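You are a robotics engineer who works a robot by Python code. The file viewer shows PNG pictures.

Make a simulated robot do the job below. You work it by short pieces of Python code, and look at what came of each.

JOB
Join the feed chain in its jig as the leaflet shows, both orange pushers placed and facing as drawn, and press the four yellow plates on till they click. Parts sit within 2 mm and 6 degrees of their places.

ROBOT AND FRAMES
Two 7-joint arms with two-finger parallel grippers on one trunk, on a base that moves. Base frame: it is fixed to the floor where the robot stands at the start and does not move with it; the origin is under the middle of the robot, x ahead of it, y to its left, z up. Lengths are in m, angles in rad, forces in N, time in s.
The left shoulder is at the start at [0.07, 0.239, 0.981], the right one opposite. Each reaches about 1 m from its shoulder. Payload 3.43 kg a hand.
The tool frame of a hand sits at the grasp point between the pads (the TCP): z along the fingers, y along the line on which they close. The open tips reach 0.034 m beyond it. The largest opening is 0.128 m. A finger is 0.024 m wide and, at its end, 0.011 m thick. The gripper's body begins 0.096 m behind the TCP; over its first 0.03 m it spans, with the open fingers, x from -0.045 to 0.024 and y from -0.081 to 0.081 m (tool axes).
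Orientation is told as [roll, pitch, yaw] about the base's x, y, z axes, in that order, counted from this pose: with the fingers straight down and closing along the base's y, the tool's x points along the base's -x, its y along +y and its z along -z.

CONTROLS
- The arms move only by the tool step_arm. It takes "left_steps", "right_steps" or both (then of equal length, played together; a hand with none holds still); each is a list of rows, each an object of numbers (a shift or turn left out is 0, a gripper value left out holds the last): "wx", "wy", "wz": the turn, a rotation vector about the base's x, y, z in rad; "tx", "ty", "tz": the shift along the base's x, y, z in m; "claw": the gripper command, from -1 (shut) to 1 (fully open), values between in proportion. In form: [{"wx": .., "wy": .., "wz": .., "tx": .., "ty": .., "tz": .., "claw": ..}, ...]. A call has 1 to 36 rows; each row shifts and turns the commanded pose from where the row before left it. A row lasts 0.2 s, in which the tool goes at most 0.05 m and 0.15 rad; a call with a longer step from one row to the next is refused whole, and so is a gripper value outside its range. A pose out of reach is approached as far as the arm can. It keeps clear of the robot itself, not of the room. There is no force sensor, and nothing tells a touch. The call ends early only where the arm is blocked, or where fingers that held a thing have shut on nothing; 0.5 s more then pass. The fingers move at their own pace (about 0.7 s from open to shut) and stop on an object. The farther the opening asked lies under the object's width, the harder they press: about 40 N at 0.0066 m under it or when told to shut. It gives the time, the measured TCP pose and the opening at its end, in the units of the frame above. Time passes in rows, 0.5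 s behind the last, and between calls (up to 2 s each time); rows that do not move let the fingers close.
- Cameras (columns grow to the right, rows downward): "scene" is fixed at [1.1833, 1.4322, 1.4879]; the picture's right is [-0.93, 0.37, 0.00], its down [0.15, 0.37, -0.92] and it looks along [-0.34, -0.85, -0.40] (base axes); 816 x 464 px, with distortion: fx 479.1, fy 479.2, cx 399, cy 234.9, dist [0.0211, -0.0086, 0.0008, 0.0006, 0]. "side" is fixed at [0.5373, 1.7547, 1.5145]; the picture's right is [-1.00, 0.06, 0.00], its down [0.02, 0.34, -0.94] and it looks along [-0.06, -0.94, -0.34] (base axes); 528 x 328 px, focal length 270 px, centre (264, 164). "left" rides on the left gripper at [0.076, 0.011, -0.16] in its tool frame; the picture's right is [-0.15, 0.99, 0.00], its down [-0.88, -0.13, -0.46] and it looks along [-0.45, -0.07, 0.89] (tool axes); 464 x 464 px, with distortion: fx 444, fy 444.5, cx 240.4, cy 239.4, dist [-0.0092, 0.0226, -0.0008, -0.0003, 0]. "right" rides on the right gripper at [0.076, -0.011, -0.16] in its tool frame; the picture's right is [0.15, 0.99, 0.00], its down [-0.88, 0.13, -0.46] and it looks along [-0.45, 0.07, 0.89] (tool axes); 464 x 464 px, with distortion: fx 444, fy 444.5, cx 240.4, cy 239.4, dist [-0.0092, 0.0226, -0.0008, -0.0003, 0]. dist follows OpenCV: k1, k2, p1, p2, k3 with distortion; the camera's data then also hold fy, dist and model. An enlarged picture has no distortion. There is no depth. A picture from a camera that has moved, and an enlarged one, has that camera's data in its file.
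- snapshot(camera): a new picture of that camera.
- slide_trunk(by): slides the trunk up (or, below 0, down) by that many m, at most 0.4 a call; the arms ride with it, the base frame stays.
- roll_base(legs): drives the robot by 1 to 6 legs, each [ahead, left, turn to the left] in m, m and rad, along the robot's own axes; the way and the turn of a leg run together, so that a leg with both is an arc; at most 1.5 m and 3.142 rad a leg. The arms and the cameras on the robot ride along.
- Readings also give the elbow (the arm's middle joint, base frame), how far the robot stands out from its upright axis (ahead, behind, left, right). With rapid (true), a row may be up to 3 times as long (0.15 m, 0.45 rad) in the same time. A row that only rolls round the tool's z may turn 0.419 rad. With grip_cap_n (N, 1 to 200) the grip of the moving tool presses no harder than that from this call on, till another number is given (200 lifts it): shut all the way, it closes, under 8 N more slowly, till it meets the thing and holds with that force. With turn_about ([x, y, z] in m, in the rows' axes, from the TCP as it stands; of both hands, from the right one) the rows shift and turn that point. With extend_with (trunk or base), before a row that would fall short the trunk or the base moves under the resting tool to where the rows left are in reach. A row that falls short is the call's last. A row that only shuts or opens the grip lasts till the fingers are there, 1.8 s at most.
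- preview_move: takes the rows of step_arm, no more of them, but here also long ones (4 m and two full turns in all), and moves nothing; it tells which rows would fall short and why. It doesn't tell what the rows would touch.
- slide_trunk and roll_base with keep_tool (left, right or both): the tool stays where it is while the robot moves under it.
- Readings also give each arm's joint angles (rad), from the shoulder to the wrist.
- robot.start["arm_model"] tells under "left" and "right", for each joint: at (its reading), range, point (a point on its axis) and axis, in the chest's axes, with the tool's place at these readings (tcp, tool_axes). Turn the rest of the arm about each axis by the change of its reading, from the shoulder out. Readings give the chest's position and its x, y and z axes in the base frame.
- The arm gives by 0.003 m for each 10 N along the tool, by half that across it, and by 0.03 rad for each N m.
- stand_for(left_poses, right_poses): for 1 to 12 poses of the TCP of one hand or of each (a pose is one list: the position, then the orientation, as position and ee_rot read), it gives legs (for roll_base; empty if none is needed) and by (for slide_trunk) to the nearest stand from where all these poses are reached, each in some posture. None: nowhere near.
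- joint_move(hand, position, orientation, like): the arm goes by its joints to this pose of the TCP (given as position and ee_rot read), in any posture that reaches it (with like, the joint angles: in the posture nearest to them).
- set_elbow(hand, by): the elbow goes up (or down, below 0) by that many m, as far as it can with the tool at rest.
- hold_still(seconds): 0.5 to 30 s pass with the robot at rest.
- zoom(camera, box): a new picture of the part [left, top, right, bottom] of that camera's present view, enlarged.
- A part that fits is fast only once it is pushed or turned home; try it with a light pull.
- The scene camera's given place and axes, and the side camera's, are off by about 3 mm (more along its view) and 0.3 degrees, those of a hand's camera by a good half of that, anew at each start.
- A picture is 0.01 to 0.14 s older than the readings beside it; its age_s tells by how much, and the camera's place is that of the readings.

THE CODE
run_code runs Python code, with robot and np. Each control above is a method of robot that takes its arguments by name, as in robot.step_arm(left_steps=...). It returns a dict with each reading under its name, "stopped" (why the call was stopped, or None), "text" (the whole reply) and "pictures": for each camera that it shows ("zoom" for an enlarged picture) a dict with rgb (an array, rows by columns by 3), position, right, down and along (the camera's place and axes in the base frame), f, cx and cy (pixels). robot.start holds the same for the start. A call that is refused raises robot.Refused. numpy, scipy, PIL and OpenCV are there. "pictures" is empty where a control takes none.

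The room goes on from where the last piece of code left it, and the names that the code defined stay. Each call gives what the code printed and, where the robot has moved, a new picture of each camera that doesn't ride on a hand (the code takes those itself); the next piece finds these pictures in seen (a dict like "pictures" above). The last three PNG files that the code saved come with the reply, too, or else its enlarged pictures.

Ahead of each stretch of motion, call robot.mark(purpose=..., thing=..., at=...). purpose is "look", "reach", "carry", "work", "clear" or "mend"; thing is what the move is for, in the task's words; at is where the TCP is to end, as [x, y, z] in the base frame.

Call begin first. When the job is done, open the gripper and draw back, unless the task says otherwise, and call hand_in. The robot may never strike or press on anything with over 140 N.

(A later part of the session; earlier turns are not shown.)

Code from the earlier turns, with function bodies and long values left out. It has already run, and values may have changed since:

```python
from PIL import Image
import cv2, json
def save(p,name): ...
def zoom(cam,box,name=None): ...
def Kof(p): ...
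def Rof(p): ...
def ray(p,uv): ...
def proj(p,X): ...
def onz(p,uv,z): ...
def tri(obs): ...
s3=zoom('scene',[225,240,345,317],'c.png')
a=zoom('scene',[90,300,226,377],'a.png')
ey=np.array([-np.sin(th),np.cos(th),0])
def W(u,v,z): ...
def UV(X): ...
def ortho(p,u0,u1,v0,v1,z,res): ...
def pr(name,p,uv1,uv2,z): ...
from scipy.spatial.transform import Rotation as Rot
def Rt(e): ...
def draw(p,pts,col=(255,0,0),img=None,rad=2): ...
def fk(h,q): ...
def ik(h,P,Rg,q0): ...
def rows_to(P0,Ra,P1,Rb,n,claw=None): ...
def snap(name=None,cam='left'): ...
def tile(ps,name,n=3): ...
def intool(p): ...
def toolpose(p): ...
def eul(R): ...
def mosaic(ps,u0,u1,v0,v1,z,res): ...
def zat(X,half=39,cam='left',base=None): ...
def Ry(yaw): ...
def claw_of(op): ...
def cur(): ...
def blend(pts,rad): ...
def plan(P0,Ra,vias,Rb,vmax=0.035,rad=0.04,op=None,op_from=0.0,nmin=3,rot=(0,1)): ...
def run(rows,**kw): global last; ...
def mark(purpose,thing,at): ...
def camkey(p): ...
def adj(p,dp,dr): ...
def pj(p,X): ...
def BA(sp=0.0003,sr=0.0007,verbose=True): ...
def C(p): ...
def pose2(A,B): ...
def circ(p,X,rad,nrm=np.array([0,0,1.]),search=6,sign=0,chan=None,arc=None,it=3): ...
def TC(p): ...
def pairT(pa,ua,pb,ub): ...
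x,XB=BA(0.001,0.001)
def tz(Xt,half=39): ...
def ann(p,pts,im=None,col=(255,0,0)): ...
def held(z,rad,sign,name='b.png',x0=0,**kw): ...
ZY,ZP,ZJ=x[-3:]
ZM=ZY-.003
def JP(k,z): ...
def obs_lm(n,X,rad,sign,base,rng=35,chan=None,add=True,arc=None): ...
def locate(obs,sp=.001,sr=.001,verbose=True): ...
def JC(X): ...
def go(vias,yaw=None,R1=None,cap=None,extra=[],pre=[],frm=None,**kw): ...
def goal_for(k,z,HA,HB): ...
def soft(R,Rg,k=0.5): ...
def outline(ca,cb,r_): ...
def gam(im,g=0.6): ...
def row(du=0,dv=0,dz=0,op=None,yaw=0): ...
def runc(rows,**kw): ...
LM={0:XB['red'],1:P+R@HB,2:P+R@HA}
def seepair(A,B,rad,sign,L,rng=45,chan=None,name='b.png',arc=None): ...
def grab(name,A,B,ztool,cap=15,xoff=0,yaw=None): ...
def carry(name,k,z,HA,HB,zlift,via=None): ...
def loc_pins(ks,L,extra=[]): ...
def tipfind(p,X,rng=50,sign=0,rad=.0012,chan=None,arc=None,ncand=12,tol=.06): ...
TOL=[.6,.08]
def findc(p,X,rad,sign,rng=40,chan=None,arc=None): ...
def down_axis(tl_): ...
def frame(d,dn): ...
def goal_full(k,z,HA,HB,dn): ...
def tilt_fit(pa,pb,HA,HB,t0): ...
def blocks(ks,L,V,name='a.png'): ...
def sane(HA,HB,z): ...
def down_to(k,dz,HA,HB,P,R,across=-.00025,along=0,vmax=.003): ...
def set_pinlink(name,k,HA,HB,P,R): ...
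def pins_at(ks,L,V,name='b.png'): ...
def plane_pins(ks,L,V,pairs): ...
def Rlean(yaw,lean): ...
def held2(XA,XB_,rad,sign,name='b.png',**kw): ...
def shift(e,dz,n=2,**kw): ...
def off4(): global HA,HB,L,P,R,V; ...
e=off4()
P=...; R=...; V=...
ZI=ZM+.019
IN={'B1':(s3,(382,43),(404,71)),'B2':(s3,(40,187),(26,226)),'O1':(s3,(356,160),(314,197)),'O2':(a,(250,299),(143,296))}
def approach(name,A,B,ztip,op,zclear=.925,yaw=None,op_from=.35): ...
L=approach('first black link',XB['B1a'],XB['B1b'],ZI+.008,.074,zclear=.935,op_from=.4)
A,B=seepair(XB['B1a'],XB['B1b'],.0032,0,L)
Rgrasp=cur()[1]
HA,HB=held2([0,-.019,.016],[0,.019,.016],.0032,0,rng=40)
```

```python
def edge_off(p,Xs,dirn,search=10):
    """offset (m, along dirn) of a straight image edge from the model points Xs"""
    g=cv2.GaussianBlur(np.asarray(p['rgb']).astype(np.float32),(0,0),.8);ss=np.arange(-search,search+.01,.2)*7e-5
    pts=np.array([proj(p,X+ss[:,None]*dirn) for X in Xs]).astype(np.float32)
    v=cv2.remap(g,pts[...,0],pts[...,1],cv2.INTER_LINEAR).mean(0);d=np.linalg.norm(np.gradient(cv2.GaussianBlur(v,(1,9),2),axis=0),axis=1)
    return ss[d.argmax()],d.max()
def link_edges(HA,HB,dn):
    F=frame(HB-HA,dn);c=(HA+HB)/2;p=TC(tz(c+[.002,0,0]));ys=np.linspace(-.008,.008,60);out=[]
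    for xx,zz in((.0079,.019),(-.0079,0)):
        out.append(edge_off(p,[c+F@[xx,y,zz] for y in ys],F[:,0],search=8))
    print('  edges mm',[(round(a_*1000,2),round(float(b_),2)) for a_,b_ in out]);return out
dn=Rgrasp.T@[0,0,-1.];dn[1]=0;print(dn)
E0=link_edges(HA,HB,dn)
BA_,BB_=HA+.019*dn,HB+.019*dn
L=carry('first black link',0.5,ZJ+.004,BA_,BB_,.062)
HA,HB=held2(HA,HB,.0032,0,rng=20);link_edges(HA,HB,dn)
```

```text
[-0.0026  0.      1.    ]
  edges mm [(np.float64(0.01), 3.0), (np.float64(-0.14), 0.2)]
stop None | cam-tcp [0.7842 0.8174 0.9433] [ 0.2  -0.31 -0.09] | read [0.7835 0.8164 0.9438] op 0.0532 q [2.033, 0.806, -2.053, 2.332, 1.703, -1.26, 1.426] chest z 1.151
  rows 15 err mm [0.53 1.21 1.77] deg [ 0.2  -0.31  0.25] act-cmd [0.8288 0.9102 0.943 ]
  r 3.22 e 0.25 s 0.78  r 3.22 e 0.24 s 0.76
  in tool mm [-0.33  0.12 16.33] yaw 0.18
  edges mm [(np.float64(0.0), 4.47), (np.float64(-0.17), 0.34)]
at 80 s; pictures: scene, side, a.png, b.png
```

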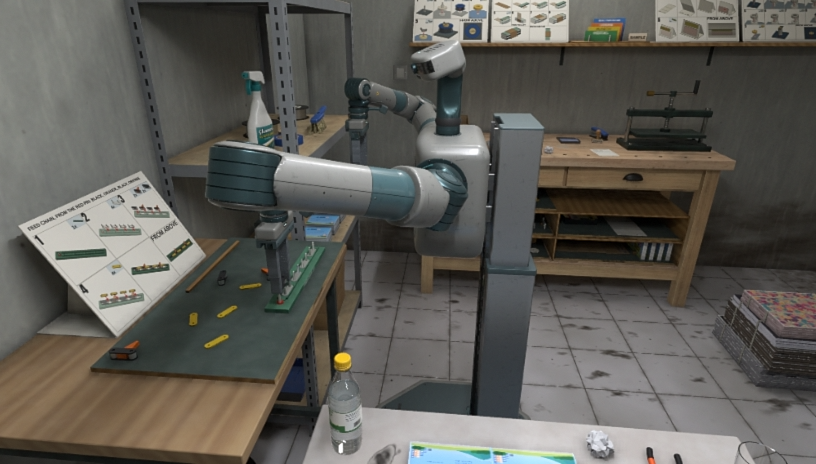

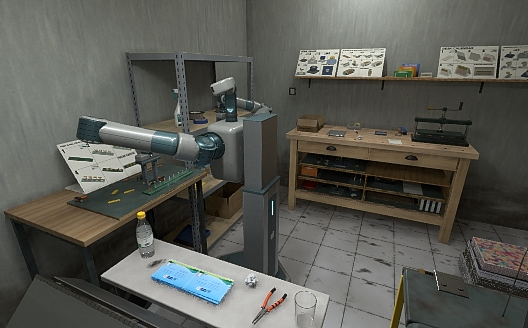

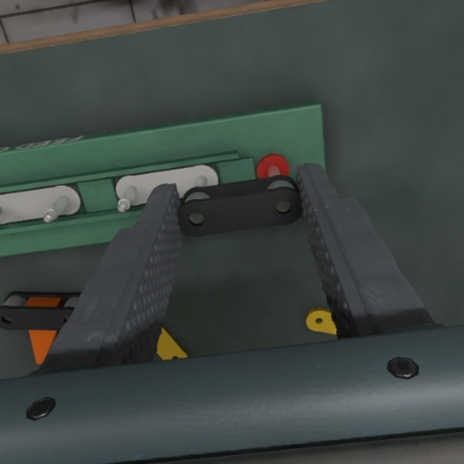

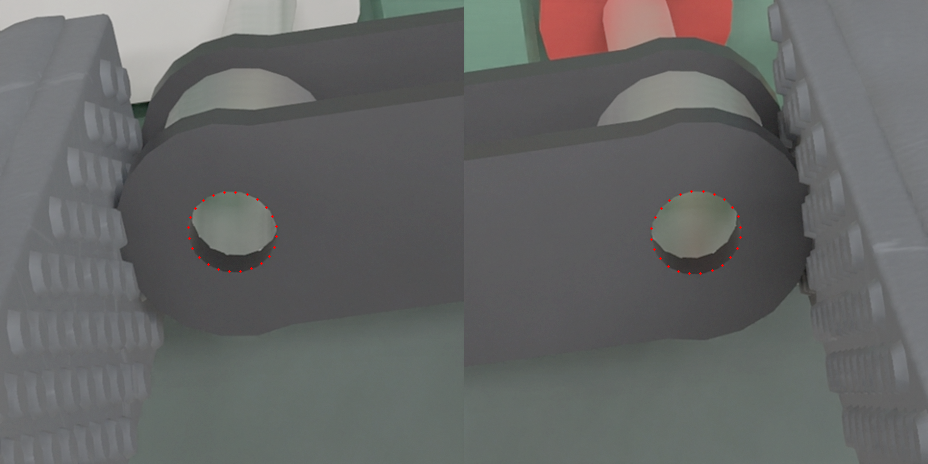

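```python
def red_obs(L,V):
    X=LM[0]-[0,0,.025];q=zat(X,base=V(L));c_,rd,e,pts=circ(V(q),X,.0086,search=10,sign=-1,chan=[1,-1,0],arc=lambda E:E[:,1]<25);print('   red disc r %.2f e %.2f'%(rd*1000,e),(c_-proj(V(q),X)).round(1));return (q,c_,X,1.),ann(q,pts)
def state(k,refs,BA_,BB_,extra=None):
    global P,R,V,L
    L=snap();P,R,V=loc_pins(refs,L)
    if extra: ob_,im=extra(L,V);P,R,V=loc_pins(refs[:1],L,[ob_])
    e0=JC(P+R@BB_)-JC(LM[k]);e1=JC(P+R@BA_)-JC(LM[k+1]);print('HOLES off',e0.round(2),e1.round(2));return e0,e1
BA_,BB_=HA+.019*dn,HB+.019*dn
e0,e1=state(0,[2,3],BA_,BB_)
e0,e1=state(0,[2,3],BA_,BB_,red_obs)
pins_at([2,3],L,V);Image.fromarray(red_obs(L,V)[1]).save('a.png')
zoom('scene',[262,278,302,308],'c.png')
```

```text
2 r 1.21 e 0.02 s 0.70 off px [ 4.1 10. ]
   3 r 1.21 e 0.01 s 0.68 off px [3.3 9.9]
  located [0.7835 0.8171 0.9427] [ 0.2 -0.3 -0.1] d [-0.38 -0.8   0.23  0.17 -0.02  0.02] res [-0.2 -0.1  0.1  0. ]
HOLES off [-0.01 -1.05  5.26] [ 0.65 -1.29  5.13]
   2 r 1.21 e 0.01 s 0.70 off px [ 4.1 10. ]
   3 r 1.21 e 0.02 s 0.68 off px [ 3.3 10. ]
  located [0.7835 0.8171 0.9427] [ 0.2 -0.3 -0.1] d [-0.38 -0.8   0.25  0.17 -0.02  0.03] res [-0.2 -0.   0.1 -0. ]
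   red disc r 8.53 e 0.28 [ 2.5 -0.2]
   2 r 1.21 e 0.01 s 0.70 off px [ 4.1 10. ]
  located [0.7837 0.8169 0.9422] [ 0.19 -0.3  -0.09] d [-0.51 -0.84  0.77  0.19 -0.13 -0.12] res [-0.3 -0.1  0.1  0. ]
HOLES off [ 0.16 -0.87  4.76] [ 0.83 -1.11  4.64]
  pin 2 [-0.33  0.23  0.  ] r 1.203 e 0.03
  pin 3 [-0.34 -0.18  0.  ] r 1.201 e 0.03
   red disc r 8.49 e 0.31 [ 0.1 -0.2]
at 80 s; pictures: b.png, a.png, c.png
```

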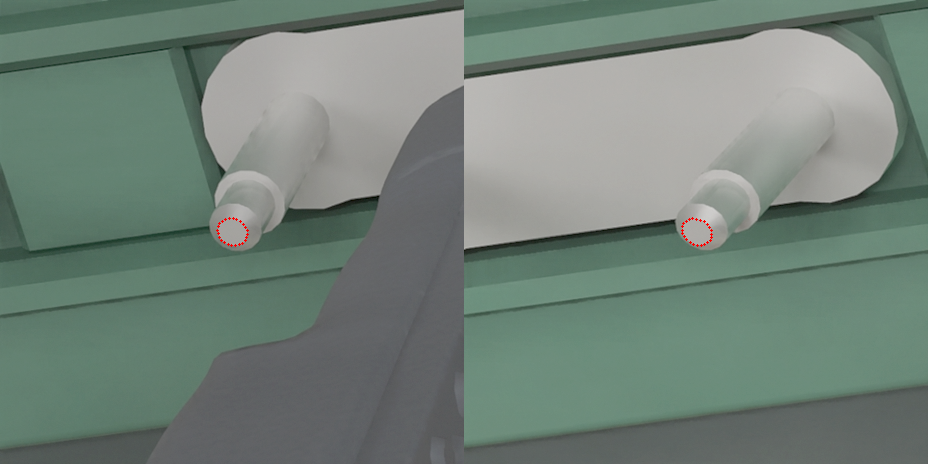

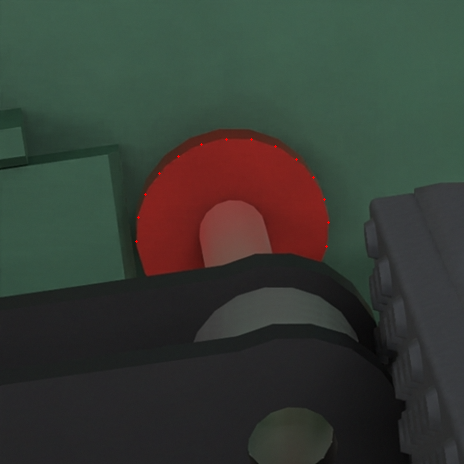

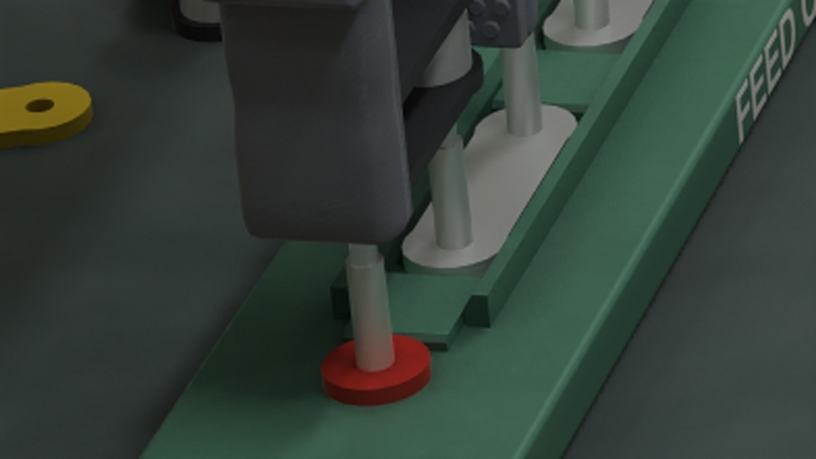

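```python
def fix(e0,e1,ztarget,n=3,gain=1.,**kw):
    e=(e0+e1)/2*[gain,gain,1];yaw=-np.degrees((e1[0]-e0[0])/38)*gain;dz=ztarget-e[2]
    w=np.zeros(n);w[0]=1
    return runc([row(-e[0]*1e-3*k,e[1]*1e-3*k,dz*1e-3/n,yaw=yaw*k) for k in w],**kw)
mark('carry','first black link',P-[0,0,.028])
fix(e0,e1,-4.8,4)
e0,e1=state(0,[2,3],BA_,BB_)
HA2,HB2=held2(HA,HB,.0032,0,rng=20);link_edges(HA2,HB2,dn)
zoom('scene',[262,278,302,308],'a.png')
```

```text
stop None | cam-tcp [0.7826 0.8147 0.9329] [ 0.27 -0.2  -1.1 ] | read [0.7818 0.8145 0.9338] op 0.0532 q [2.011, 0.799, -2.059, 2.335, 1.674, -1.25, 1.426] chest z 1.151
   2 r 1.21 e 0.01 s 0.69 off px [-7.9  8. ]
   3 r 1.21 e 0.20 s 0.64 off px [-9.2  8. ]
  located [0.7824 0.8152 0.9321] [ 0.28 -0.2  -1.1 ] d [ 0.45 -0.63  0.54  0.13  0.18 -0.03] res [-0.1 -0.1  0.2  0.1]
HOLES off [-0.9   0.82 -5.26] [-0.9   0.57 -5.44]
  r 3.22 e 0.27 s 0.70  r 3.22 e 0.25 s 0.69
  in tool mm [-0.32  0.12 16.33] yaw 0.17
  edges mm [(np.float64(0.0), 4.1), (np.float64(-0.14), 1.95)]
at 81 s; pictures: scene, side, c.png, b.png, a.png
```

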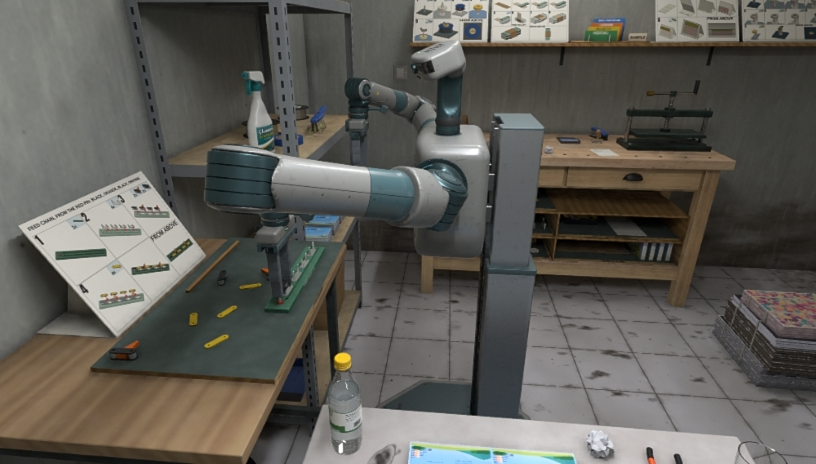

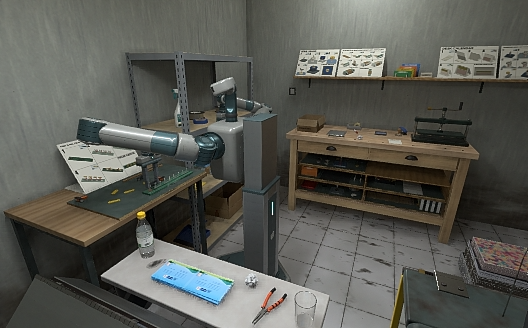

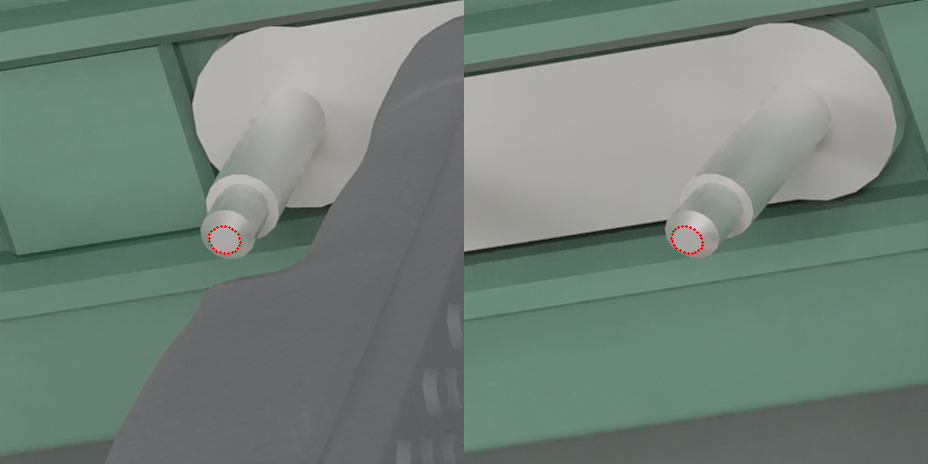

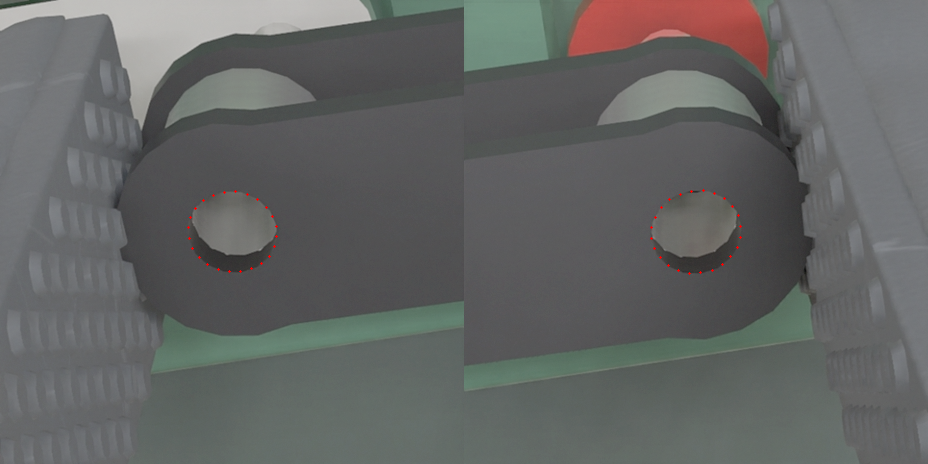

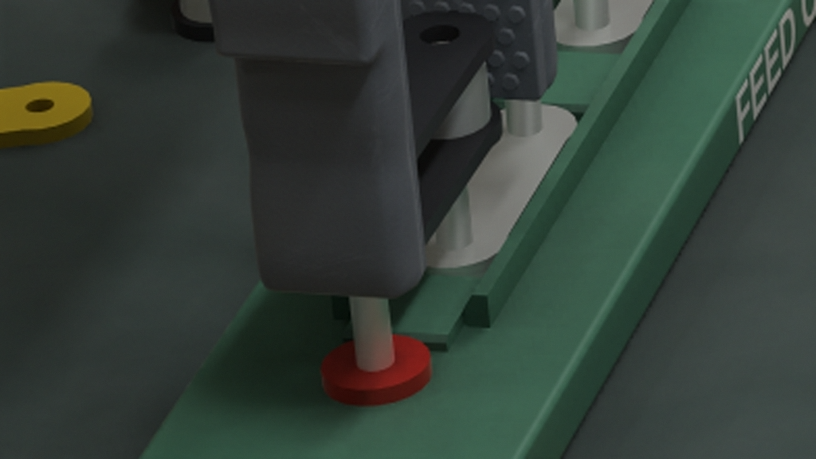

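```python
for k in range(3,9):LM[k]=LM[k]+W(0,.00008,0)
e0,e1=state(0,[2,3],BA_,BB_,red_obs)
fix(e0,e1,-5.3,1,gain=.8)
e0,e1=state(0,[2,3],BA_,BB_,red_obs)
```

```text
2 r 1.21 e 0.02 s 0.69 off px [-7.9  8.1]
   3 r 1.21 e 0.22 s 0.63 off px [-10.1   8.2]
  located [0.7825 0.8151 0.9318] [ 0.28 -0.2  -1.1 ] d [ 0.35 -0.64  0.89  0.13  0.21 -0.02] res [-0.2 -0.1  0.3  0.1]
   red disc r 8.51 e 0.38 [1.3 0. ]
   2 r 1.21 e 0.02 s 0.69 off px [-7.9  8. ]
  located [0.7825 0.815  0.9317] [ 0.27 -0.2  -1.1 ] d [ 0.32 -0.65  1.05  0.14  0.06 -0.12] res [-0.3 -0.1  0.2  0. ]
HOLES off [-0.72  1.   -5.73] [-0.72  0.76 -5.91]
stop None | cam-tcp [0.7821 0.8156 0.9353] [ 0.22 -0.23 -1.05] | read [0.7819 0.816  0.9337] op 0.0532 q [2.011, 0.803, -2.058, 2.337, 1.676, -1.251, 1.422] chest z 1.151
   2 r 1.22 e 0.03 s 0.69 off px [-14.6  14.8]
   3 r 1.22 e 0.24 s 0.64 off px [-19.7  15.9]
  located [0.782  0.8163 0.9329] [ 0.25 -0.22 -1.05] d [ 0.56 -1.21  2.02  0.28  0.42  0.25] res [-0.5  0.3  0.6 -0.4]
   red disc r 8.52 e 0.32 [ 2.2 -1.3]
   2 r 1.22 e 0.03 s 0.70 off px [-14.6  14.8]
  located [0.7821 0.8161 0.9326] [ 0.23 -0.23 -1.06] d [ 0.51 -1.21  2.33  0.13  0.07  0.32] res [-0.4  0.4  0.3 -0.3]
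HOLES off [-1.15 -0.1  -4.78] [-1.12 -0.34 -4.93]
at 82 s; pictures: scene, side, c.png
```

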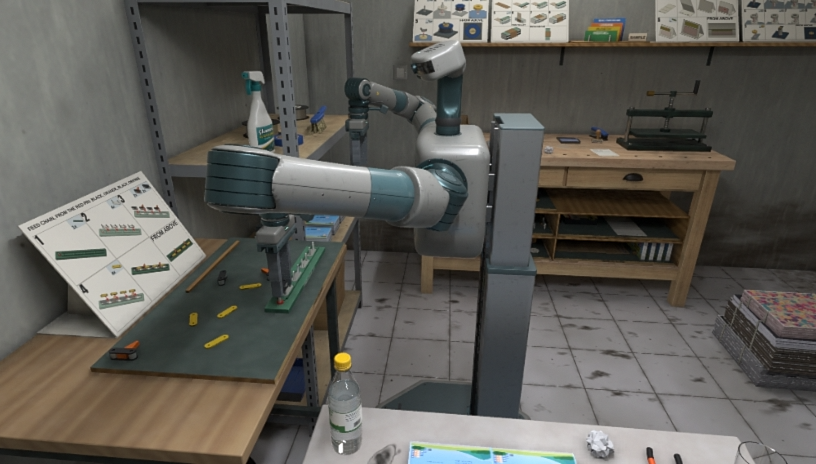

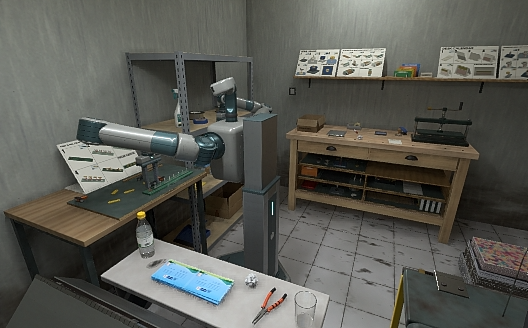

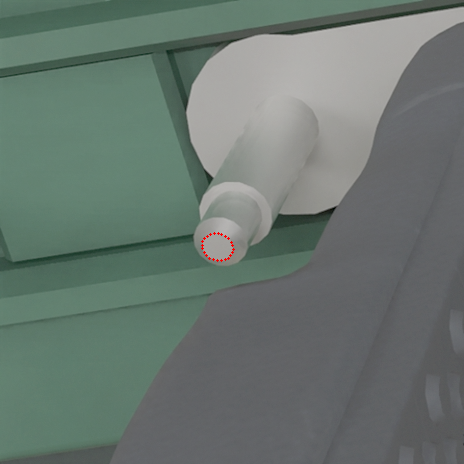

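```python
runc([row(.0008,-.0001,0),row(0,0,-.0008),row(0,0,-.0015)])
e0,e1=state(0,[2,3],BA_,BB_)
HA2,HB2=held2(HA,HB,.0032,0,rng=20);link_edges(HA2,HB2,dn)
zoom('scene',[262,278,302,308],'a.png')
```

```text
stop None | cam-tcp [0.7842 0.8159 0.9319] [ 0.2  -0.27 -1.09] | read [0.7838 0.8155 0.9319] op 0.0532 q [2.007, 0.801, -2.059, 2.332, 1.674, -1.25, 1.419] chest z 1.151
   2 r 1.21 e 0.04 s 0.69 off px [-1.2  6.3]
   3 r 1.21 e 0.05 s 0.65 off px [-3.5  6.7]
  located [0.7841 0.8158 0.9309] [ 0.21 -0.26 -1.09] d [-0.15 -0.51  0.86  0.11  0.11  0.07] res [-0.3  0.1  0.3 -0.1]
HOLES off [ 0.87  0.27 -6.51] [ 0.88  0.03 -6.65]
  r 3.22 e 0.24 s 0.74  r 3.22 e 0.25 s 0.61
  in tool mm [-0.33  0.12 16.32] yaw 0.17
  edges mm [(np.float64(0.0), 4.23), (np.float64(-0.14), 1.86)]
at 83 s; pictures: scene, side, c.png, b.png, a.png
```

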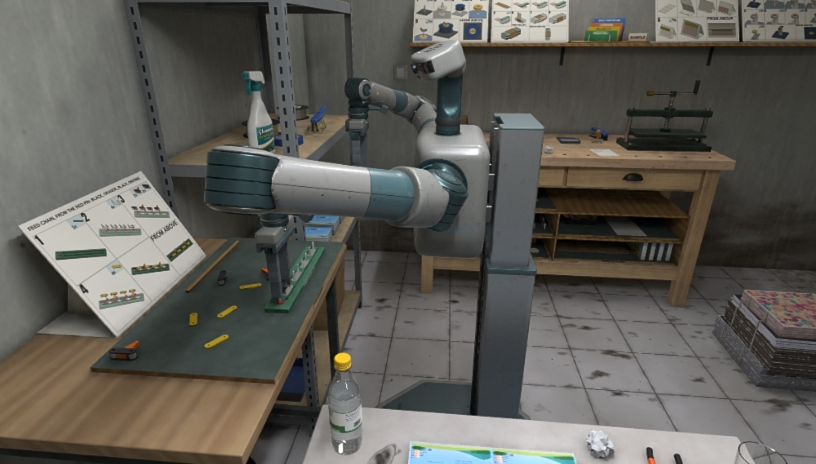

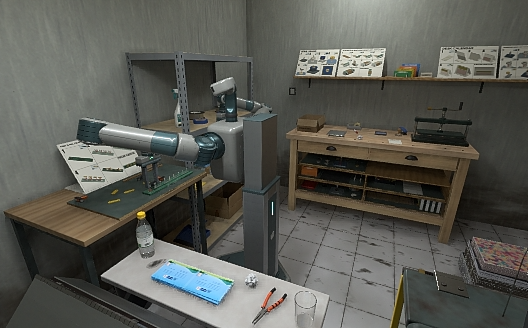

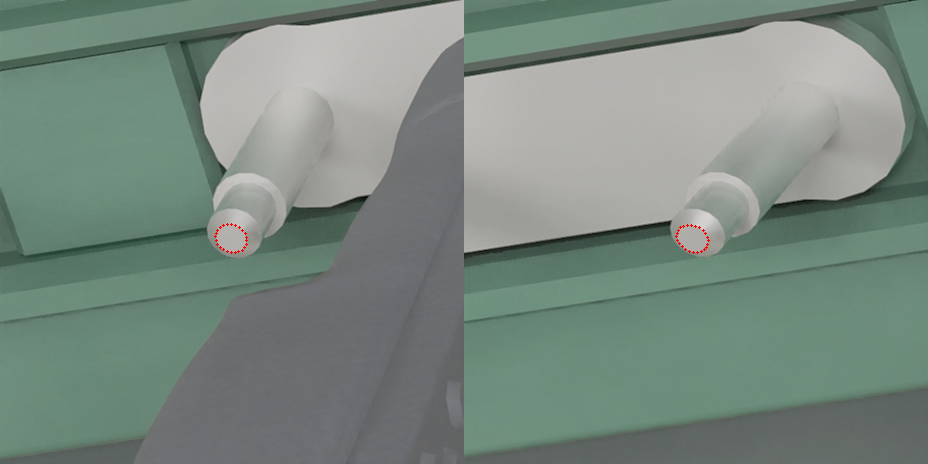

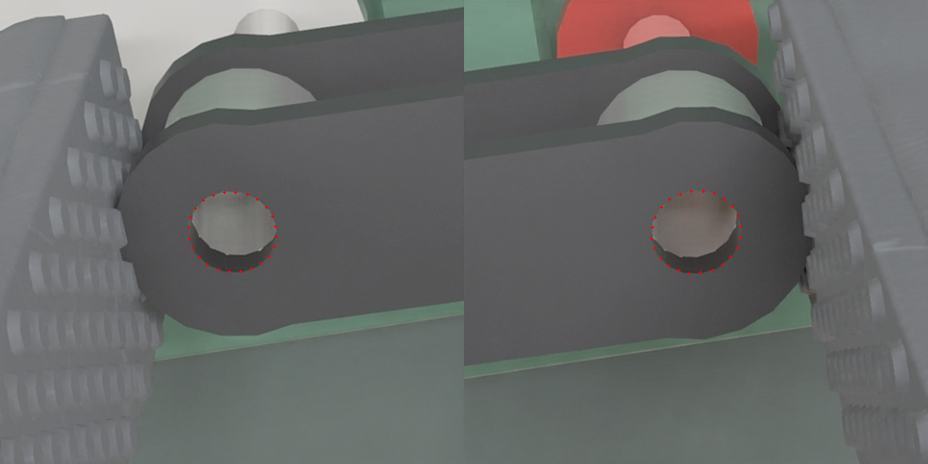

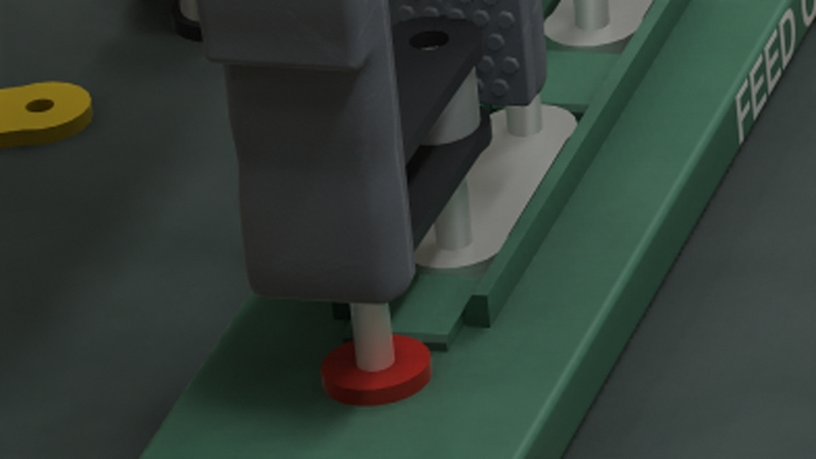

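```python
runc([row(-.0002,0,-.001),row(-.0003,0,-.001),row(-.0001,0,-.0007)])
e0,e1=state(0,[2,3],BA_,BB_)
HA2,HB2=held2(HA,HB,.0032,0,rng=20);link_edges(HA2,HB2,dn)
zoom('scene',[262,278,302,308],'a.png')
```

```text
stop None | cam-tcp [0.783  0.8155 0.9318] [ 0.3  -0.41 -1.15] | read [0.7835 0.8155 0.9318] op 0.0532 q [2.005, 0.801, -2.059, 2.334, 1.667, -1.25, 1.424] chest z 1.1498
   2 r 1.21 e 0.01 s 0.70 off px [-9.3 -7.9]
   3 r 1.21 e 0.20 s 0.65 off px [-12.   -6.3]
  located [0.784  0.8157 0.931 ] [ 0.33 -0.41 -1.17] d [ 0.37  0.54  1.14 -0.08  0.21  0.4 ] res [-0.2  0.7  0.2 -0.7]
HOLES off [ 0.93  0.26 -6.35] [ 0.89  0.02 -6.57]
  r 3.22 e 0.24 s 0.75  r 3.22 e 0.27 s 0.58
  in tool mm [-0.31  0.12 16.29] yaw 0.17
  edges mm [(np.float64(0.0), 4.75), (np.float64(-0.14), 2.44)]
at 83 s; pictures: scene, side, c.png, b.png, a.png
```

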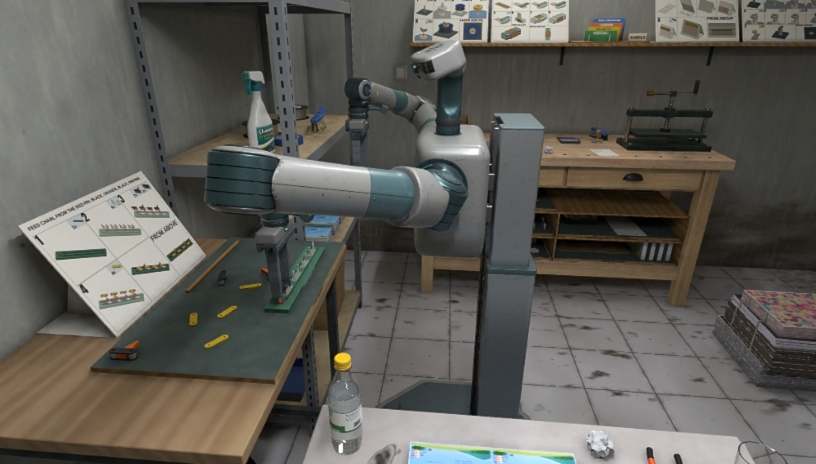

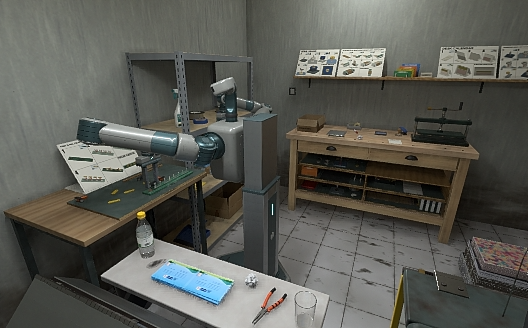

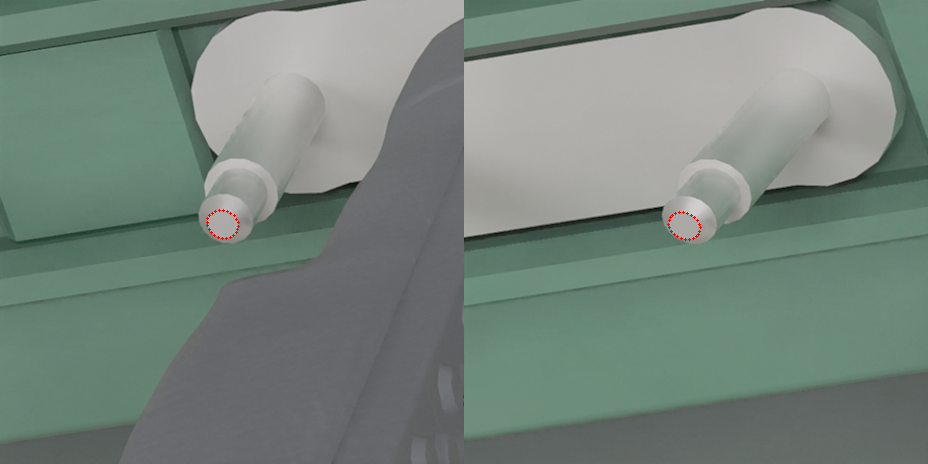

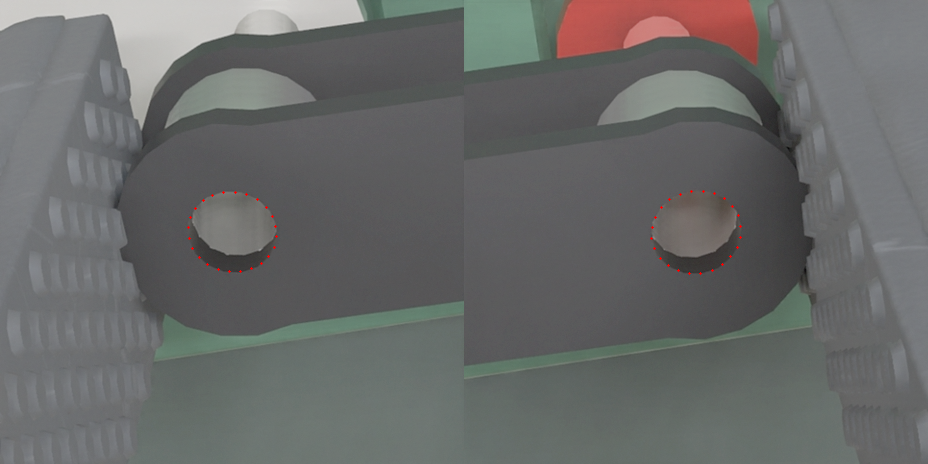

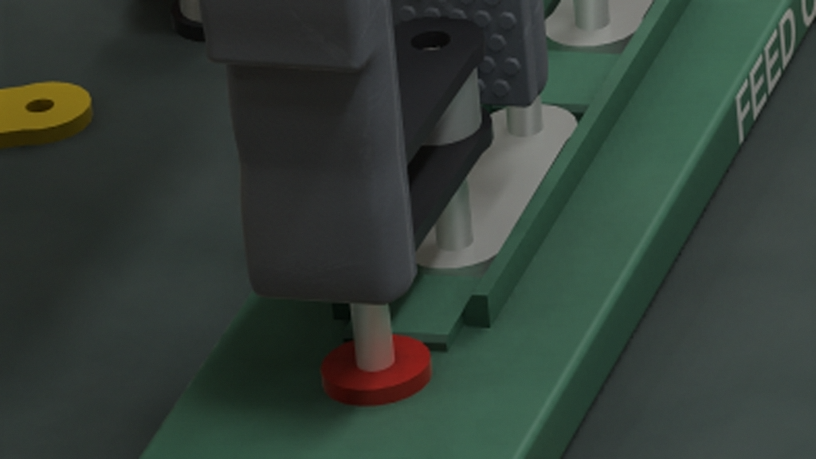

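```python
runc([row(-.0005,0,.0004),row(-.0005,0,0),row(-.0005,0,0)])
e0,e1=state(0,[2,3],BA_,BB_)
HA2,HB2=held2(HA,HB,.0032,0,rng=20);link_edges(HA2,HB2,dn)
zoom('scene',[262,278,302,308],'a.png')
```

```text
stop None | cam-tcp [0.7828 0.8167 0.9313] [ 0.15 -0.46 -1.05] | read [0.7815 0.8164 0.931 ] op 0.0534 q [2.005, 0.805, -2.059, 2.339, 1.665, -1.248, 1.428] chest z 1.1497
   2 r 1.22 e 0.02 s 0.70 off px [ 5.6 -7.3]
   3 r 1.21 e 0.13 s 0.63 off px [6.7 2.3]
  located [0.7832 0.8161 0.9314] [ 0.23 -0.46 -1.25] d [-0.46  0.5   0.15  0.12 -0.41  3.75] res [ 0.8  5.5 -0.8 -5.5]
HOLES off [ 0.14 -0.07 -6.05] [ 0.04 -0.32 -6.2 ]
  r 3.22 e 0.26 s 0.74  r 3.23 e 0.26 s 0.33
  in tool mm [-0.5   0.2  15.69] yaw 0.37
  edges mm [(np.float64(0.15), 3.97), (np.float64(-0.1), 2.34)]
at 84 s; pictures: scene, side, c.png, b.png, a.png
```

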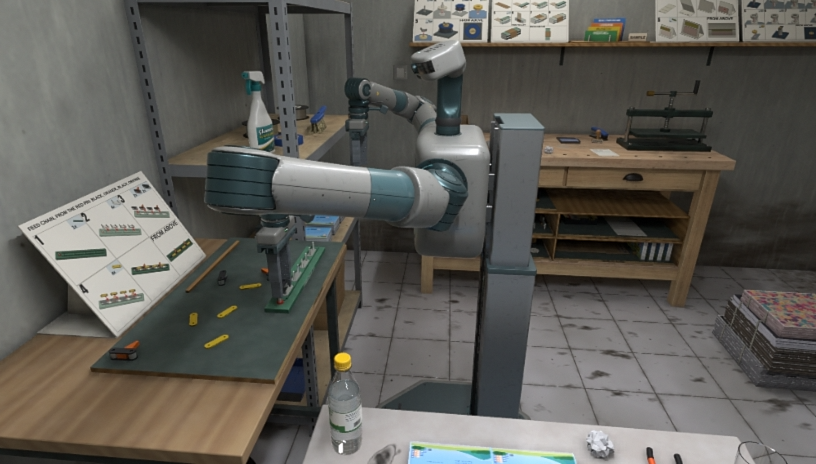

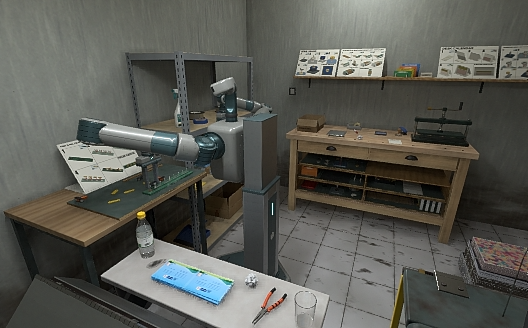

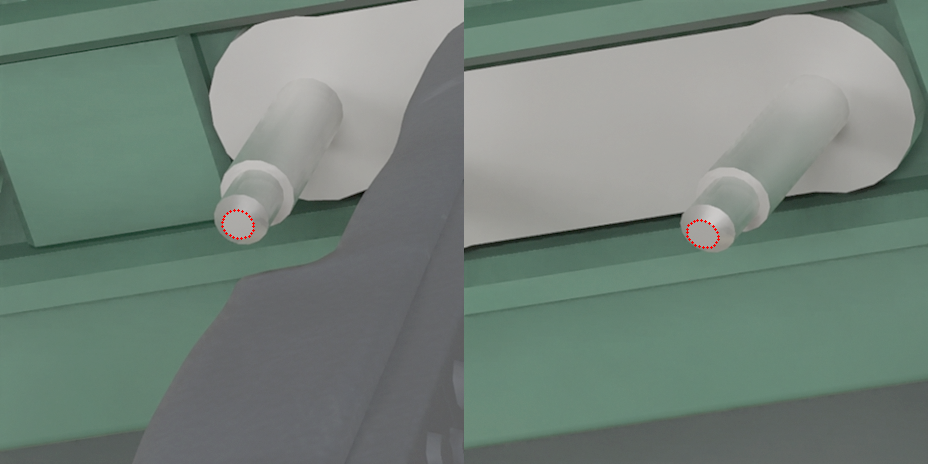

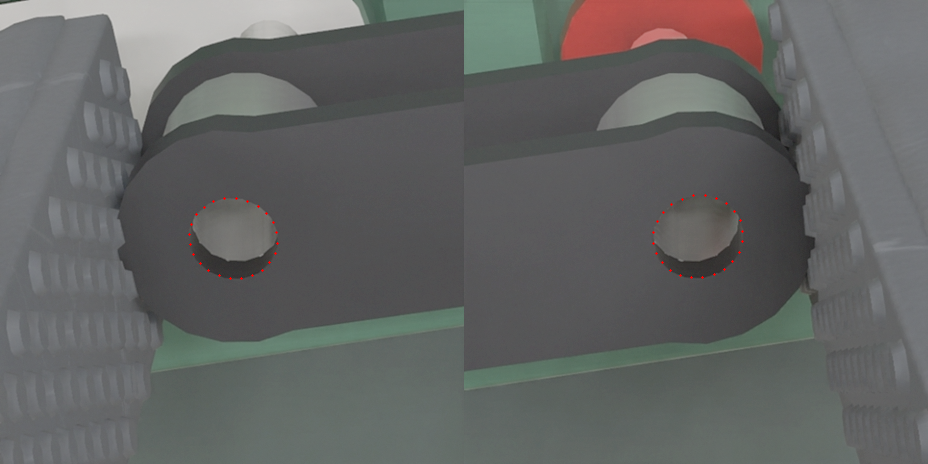

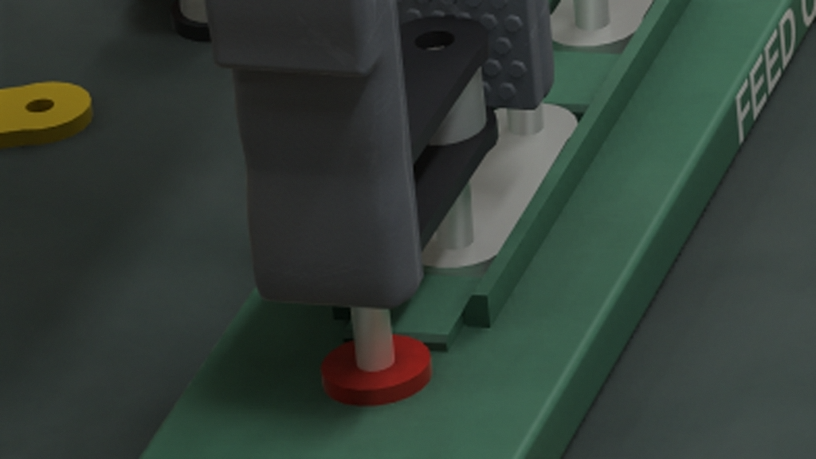

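```python
def rock_rows(R,piv,deg,n,du=0,dv=0,dz=0,axis=None):
    """turn about the tool point piv round the jig's long axis, while shifting that point"""
    axis=ey if axis is None else axis;s=np.linspace(0,1,n+1);s=.5*s+.5*(.5-.5*np.cos(np.pi*s));arm=R@piv;rows=[]
    for i in range(n):
        r0=Rot.from_rotvec(axis*np.radians(deg)*s[i]);r1=Rot.from_rotvec(axis*np.radians(deg)*s[i+1]);k=s[i+1]-s[i]
        d=r0.apply(arm)-r1.apply(arm)+W(du,dv,dz)*k
        rows.append(dict(zip(('wx','wy','wz','tx','ty','tz'),map(float,np.r_[axis*np.radians(deg)*k,d]))))
    return rows
HA,HB=HA2,HB2;BA_,BB_=HA+.019*dn,HB+.019*dn;piv=(BA_+BB_)/2
mark('work','first black link',P-[0,0,.017])
runc(rock_rows(R,piv,9,6,du=.0012,dz=-.0005))
e0,e1=state(0,[3],BA_,BB_)
pins_at([2],L,V,'c.png')
HA2,HB2=held2(HA,HB,.0032,0,rng=30);link_edges(HA2,HB2,dn)
zoom('scene',[262,278,302,308],'a.png')
```

```text
stop None | cam-tcp [0.7876 0.8155 0.929 ] [ 0.04  8.89 -1.31] | read [0.7873 0.8159 0.9277] op 0.0533 q [1.967, 0.777, -2.047, 2.203, 1.845, -1.299, 1.271] chest z 1.1524
   3 r 1.21 e 0.02 s 0.72 off px [-17.5  -1.4]
  located [0.788  0.8165 0.9285] [ 0.06  8.89 -1.3 ] d [ 1.08  0.1   0.49 -0.02  0.27 -0.01] res [0.1 0. ]
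HOLES off [-0.54 -0.57 -7.97] [-0.55 -0.81 -8.05]
  pin 2 [-0.41  0.07  0.  ] r 1.213 e 0.02
  r 3.21 e 0.38 s 0.60  r 3.20 e 0.26 s 0.61
  in tool mm [-0.52  0.15 15.69] yaw 0.41
  edges mm [(np.float64(0.13), 4.62), (np.float64(-0.13), 1.26)]
at 86 s; pictures: scene, side, c.png, b.png, a.png
```

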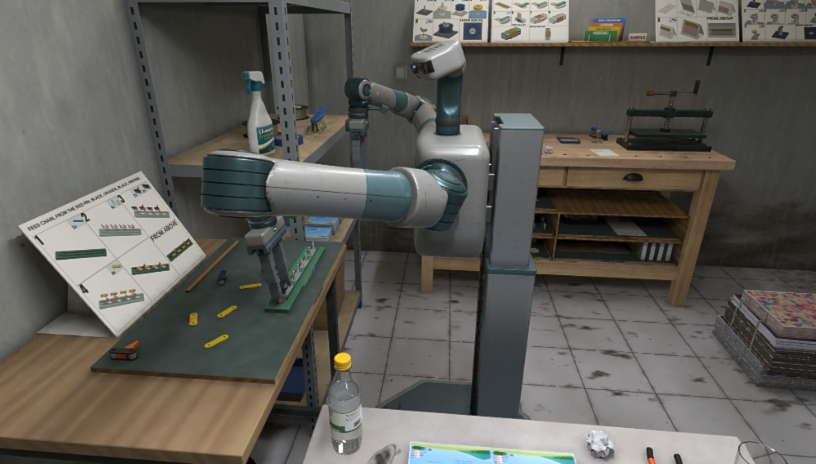

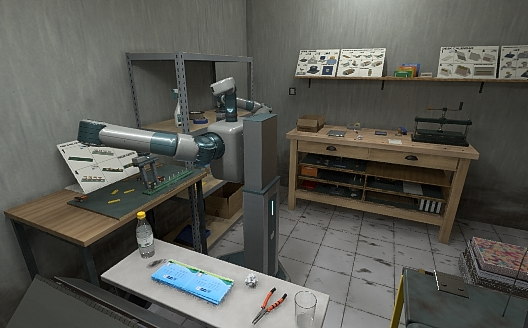

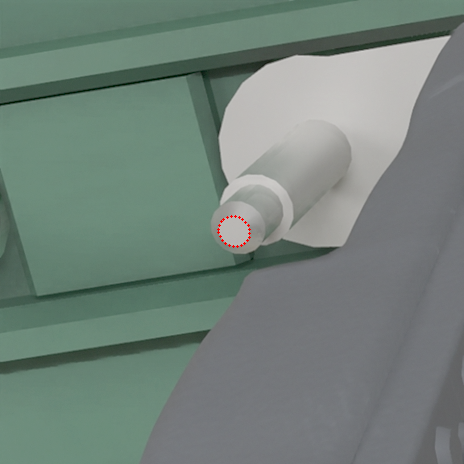

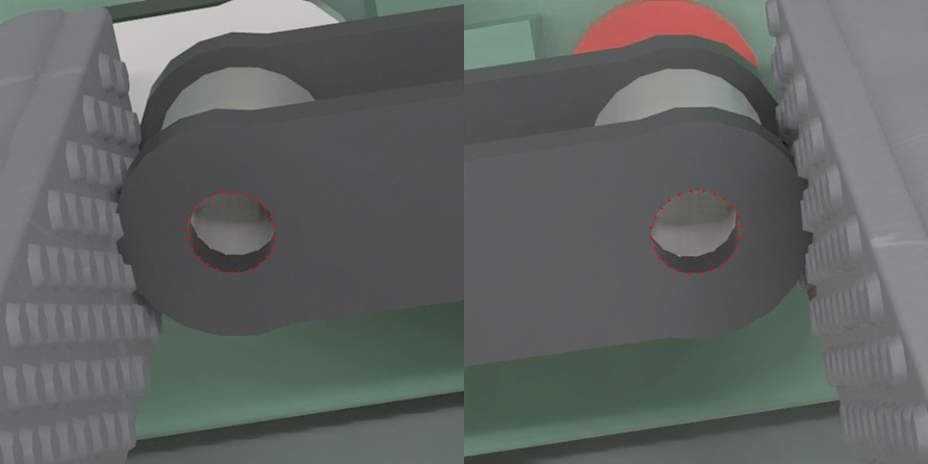

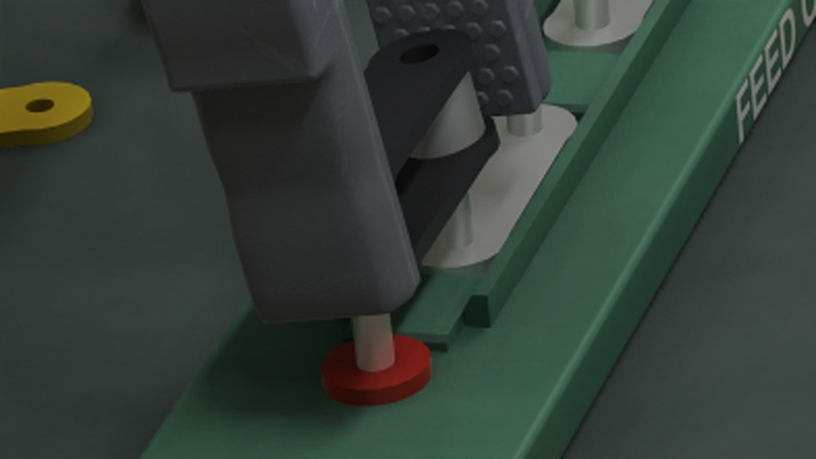

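```python
runc(rock_rows(R,piv,-8.8,4,du=.0002,dz=-.0025)+[row(dz=-.003),row(dz=-.004),row(dz=-.003),row(dz=-.0018)])
e0,e1=state(0,[3],BA_,BB_)
snap('a.png');zoom('scene',[262,278,302,308],'b.png')
```

```text
stop None | cam-tcp [0.7827 0.8153 0.914 ] [ 0.18  0.1  -1.41] | read [0.7832 0.8156 0.9139] op 0.0533 q [1.977, 0.794, -2.082, 2.332, 1.632, -1.229, 1.428] chest z 1.1524
   3 r 1.21 e 0.24 s 0.61 off px [-14.6  -1.1]
  located [0.7831 0.8162 0.9137] [ 0.19  0.09 -1.41] d [ 0.83  0.09  0.4  -0.01  0.2  -0.01] res [0. 0.]
HOLES off [ -0.12  -0.15 -23.06] [ -0.19  -0.4  -23.19]
at 88 s; pictures: scene, side, c.png, a.png, b.png
```

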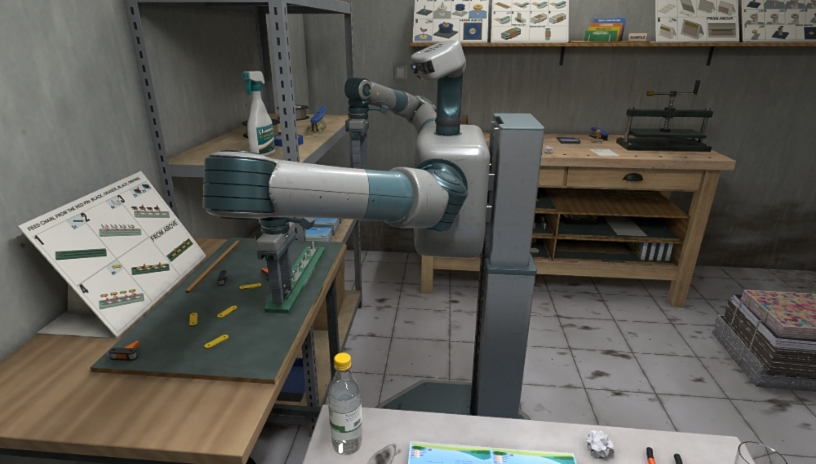

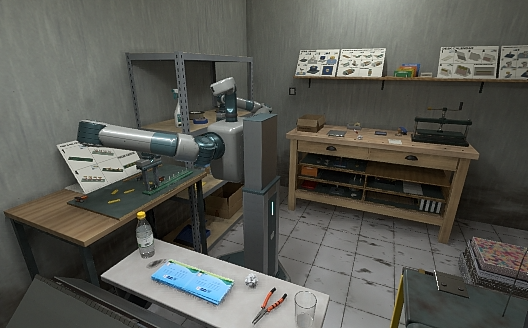

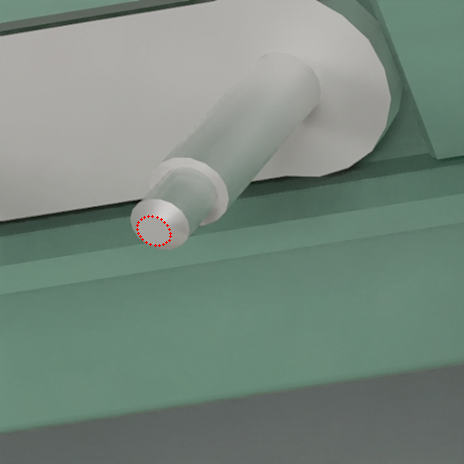

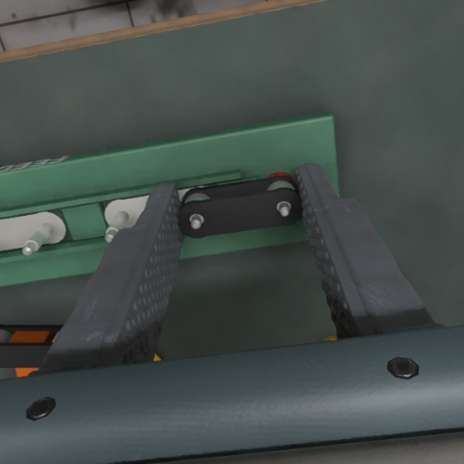

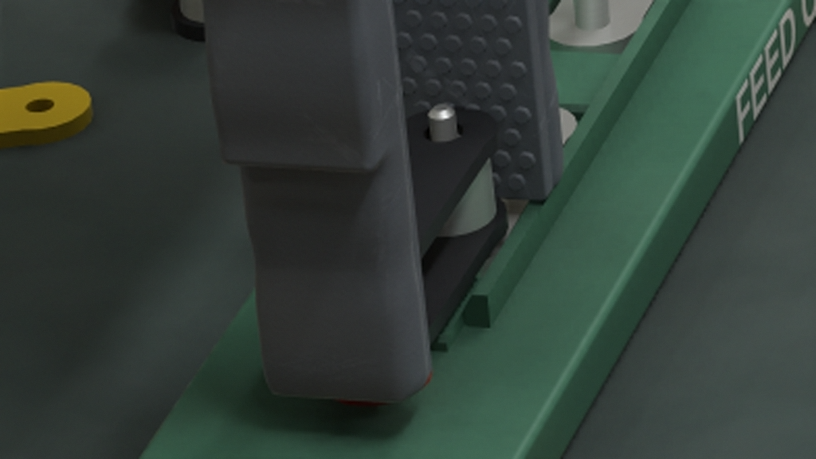

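```python
mark('clear','first black link',P);runc([row(op=.061)])
L=snap();P,R,V=loc_pins([0,3],L)
LM[1],=pins_at([1],L,V)
tile([gam(zat(LM[k],base=V(L))['rgb']) for k in(2,1,0)],'a.png')
zoom('scene',[262,278,302,308],'c.png')
LM[2],=pins_at([2],L,V)
```

```text
stop None | cam-tcp [0.7834 0.815  0.9144] [ 0.26  0.18 -1.48] | read [0.7827 0.8162 0.9159] op 0.0617 q [1.977, 0.792, -2.08, 2.33, 1.637, -1.23, 1.428] chest z 1.1525
   0 r 1.21 e 0.04 s 0.70 off px [-5.  8.]
   3 r 1.21 e 0.13 s 0.62 off px [-6.7  5.4]
  located [0.7831 0.8155 0.914 ] [ 0.23  0.18 -1.42] d [ 0.36 -0.52  0.18  0.03  0.16 -1.18] res [-0.1 -0.5  0.1  0.5]
  pin 1 [-0.51  0.2   0.  ] r 1.206 e 0.01
Traceback (most recent call last):
  File "code68", line 7, in <module>
    LM[2],=pins_at([2],L,V)
           ~~~~~~~^^^^^^^^^
  File "code43", line 20, in pins_at
    X=LM.get(k,JP(k,ZJ));q=zat(X,base=V(L));c_,rd,e,pts,s0=findc(V(q),X,.0012,0,rng=35);out.append(onz(V(q),c_,ZJ));ims.append(gam(ann(q,pts)));print('  pin',k,(JC(out[-1])-[0,38*k,0]).round(2),'r %.3f e %.2f'%(rd*1000,e))
                                                           ~~~~~^^^^^^^^^^^^^^^^^^^^^^^
  File "code37", line 6, in findc
    Image.fromarray(gam(ann(p,r_[3]))).save('fail.png');raise RuntimeError('circle not found r=%.2f e=%.2f'%(r_[1]*1000,r_[2]))
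                                                        ^^^^^^^^^^^^^^^^^^^^^^^^^^^^^^^^^^^^^^^^^^^^^^^^^^^^^^^^^^^^^^^^^^^^^^^
RuntimeError: circle not found r=1.20 e=0.70
at 89 s; pictures: scene, side, a.png, c.png, fail.png
```

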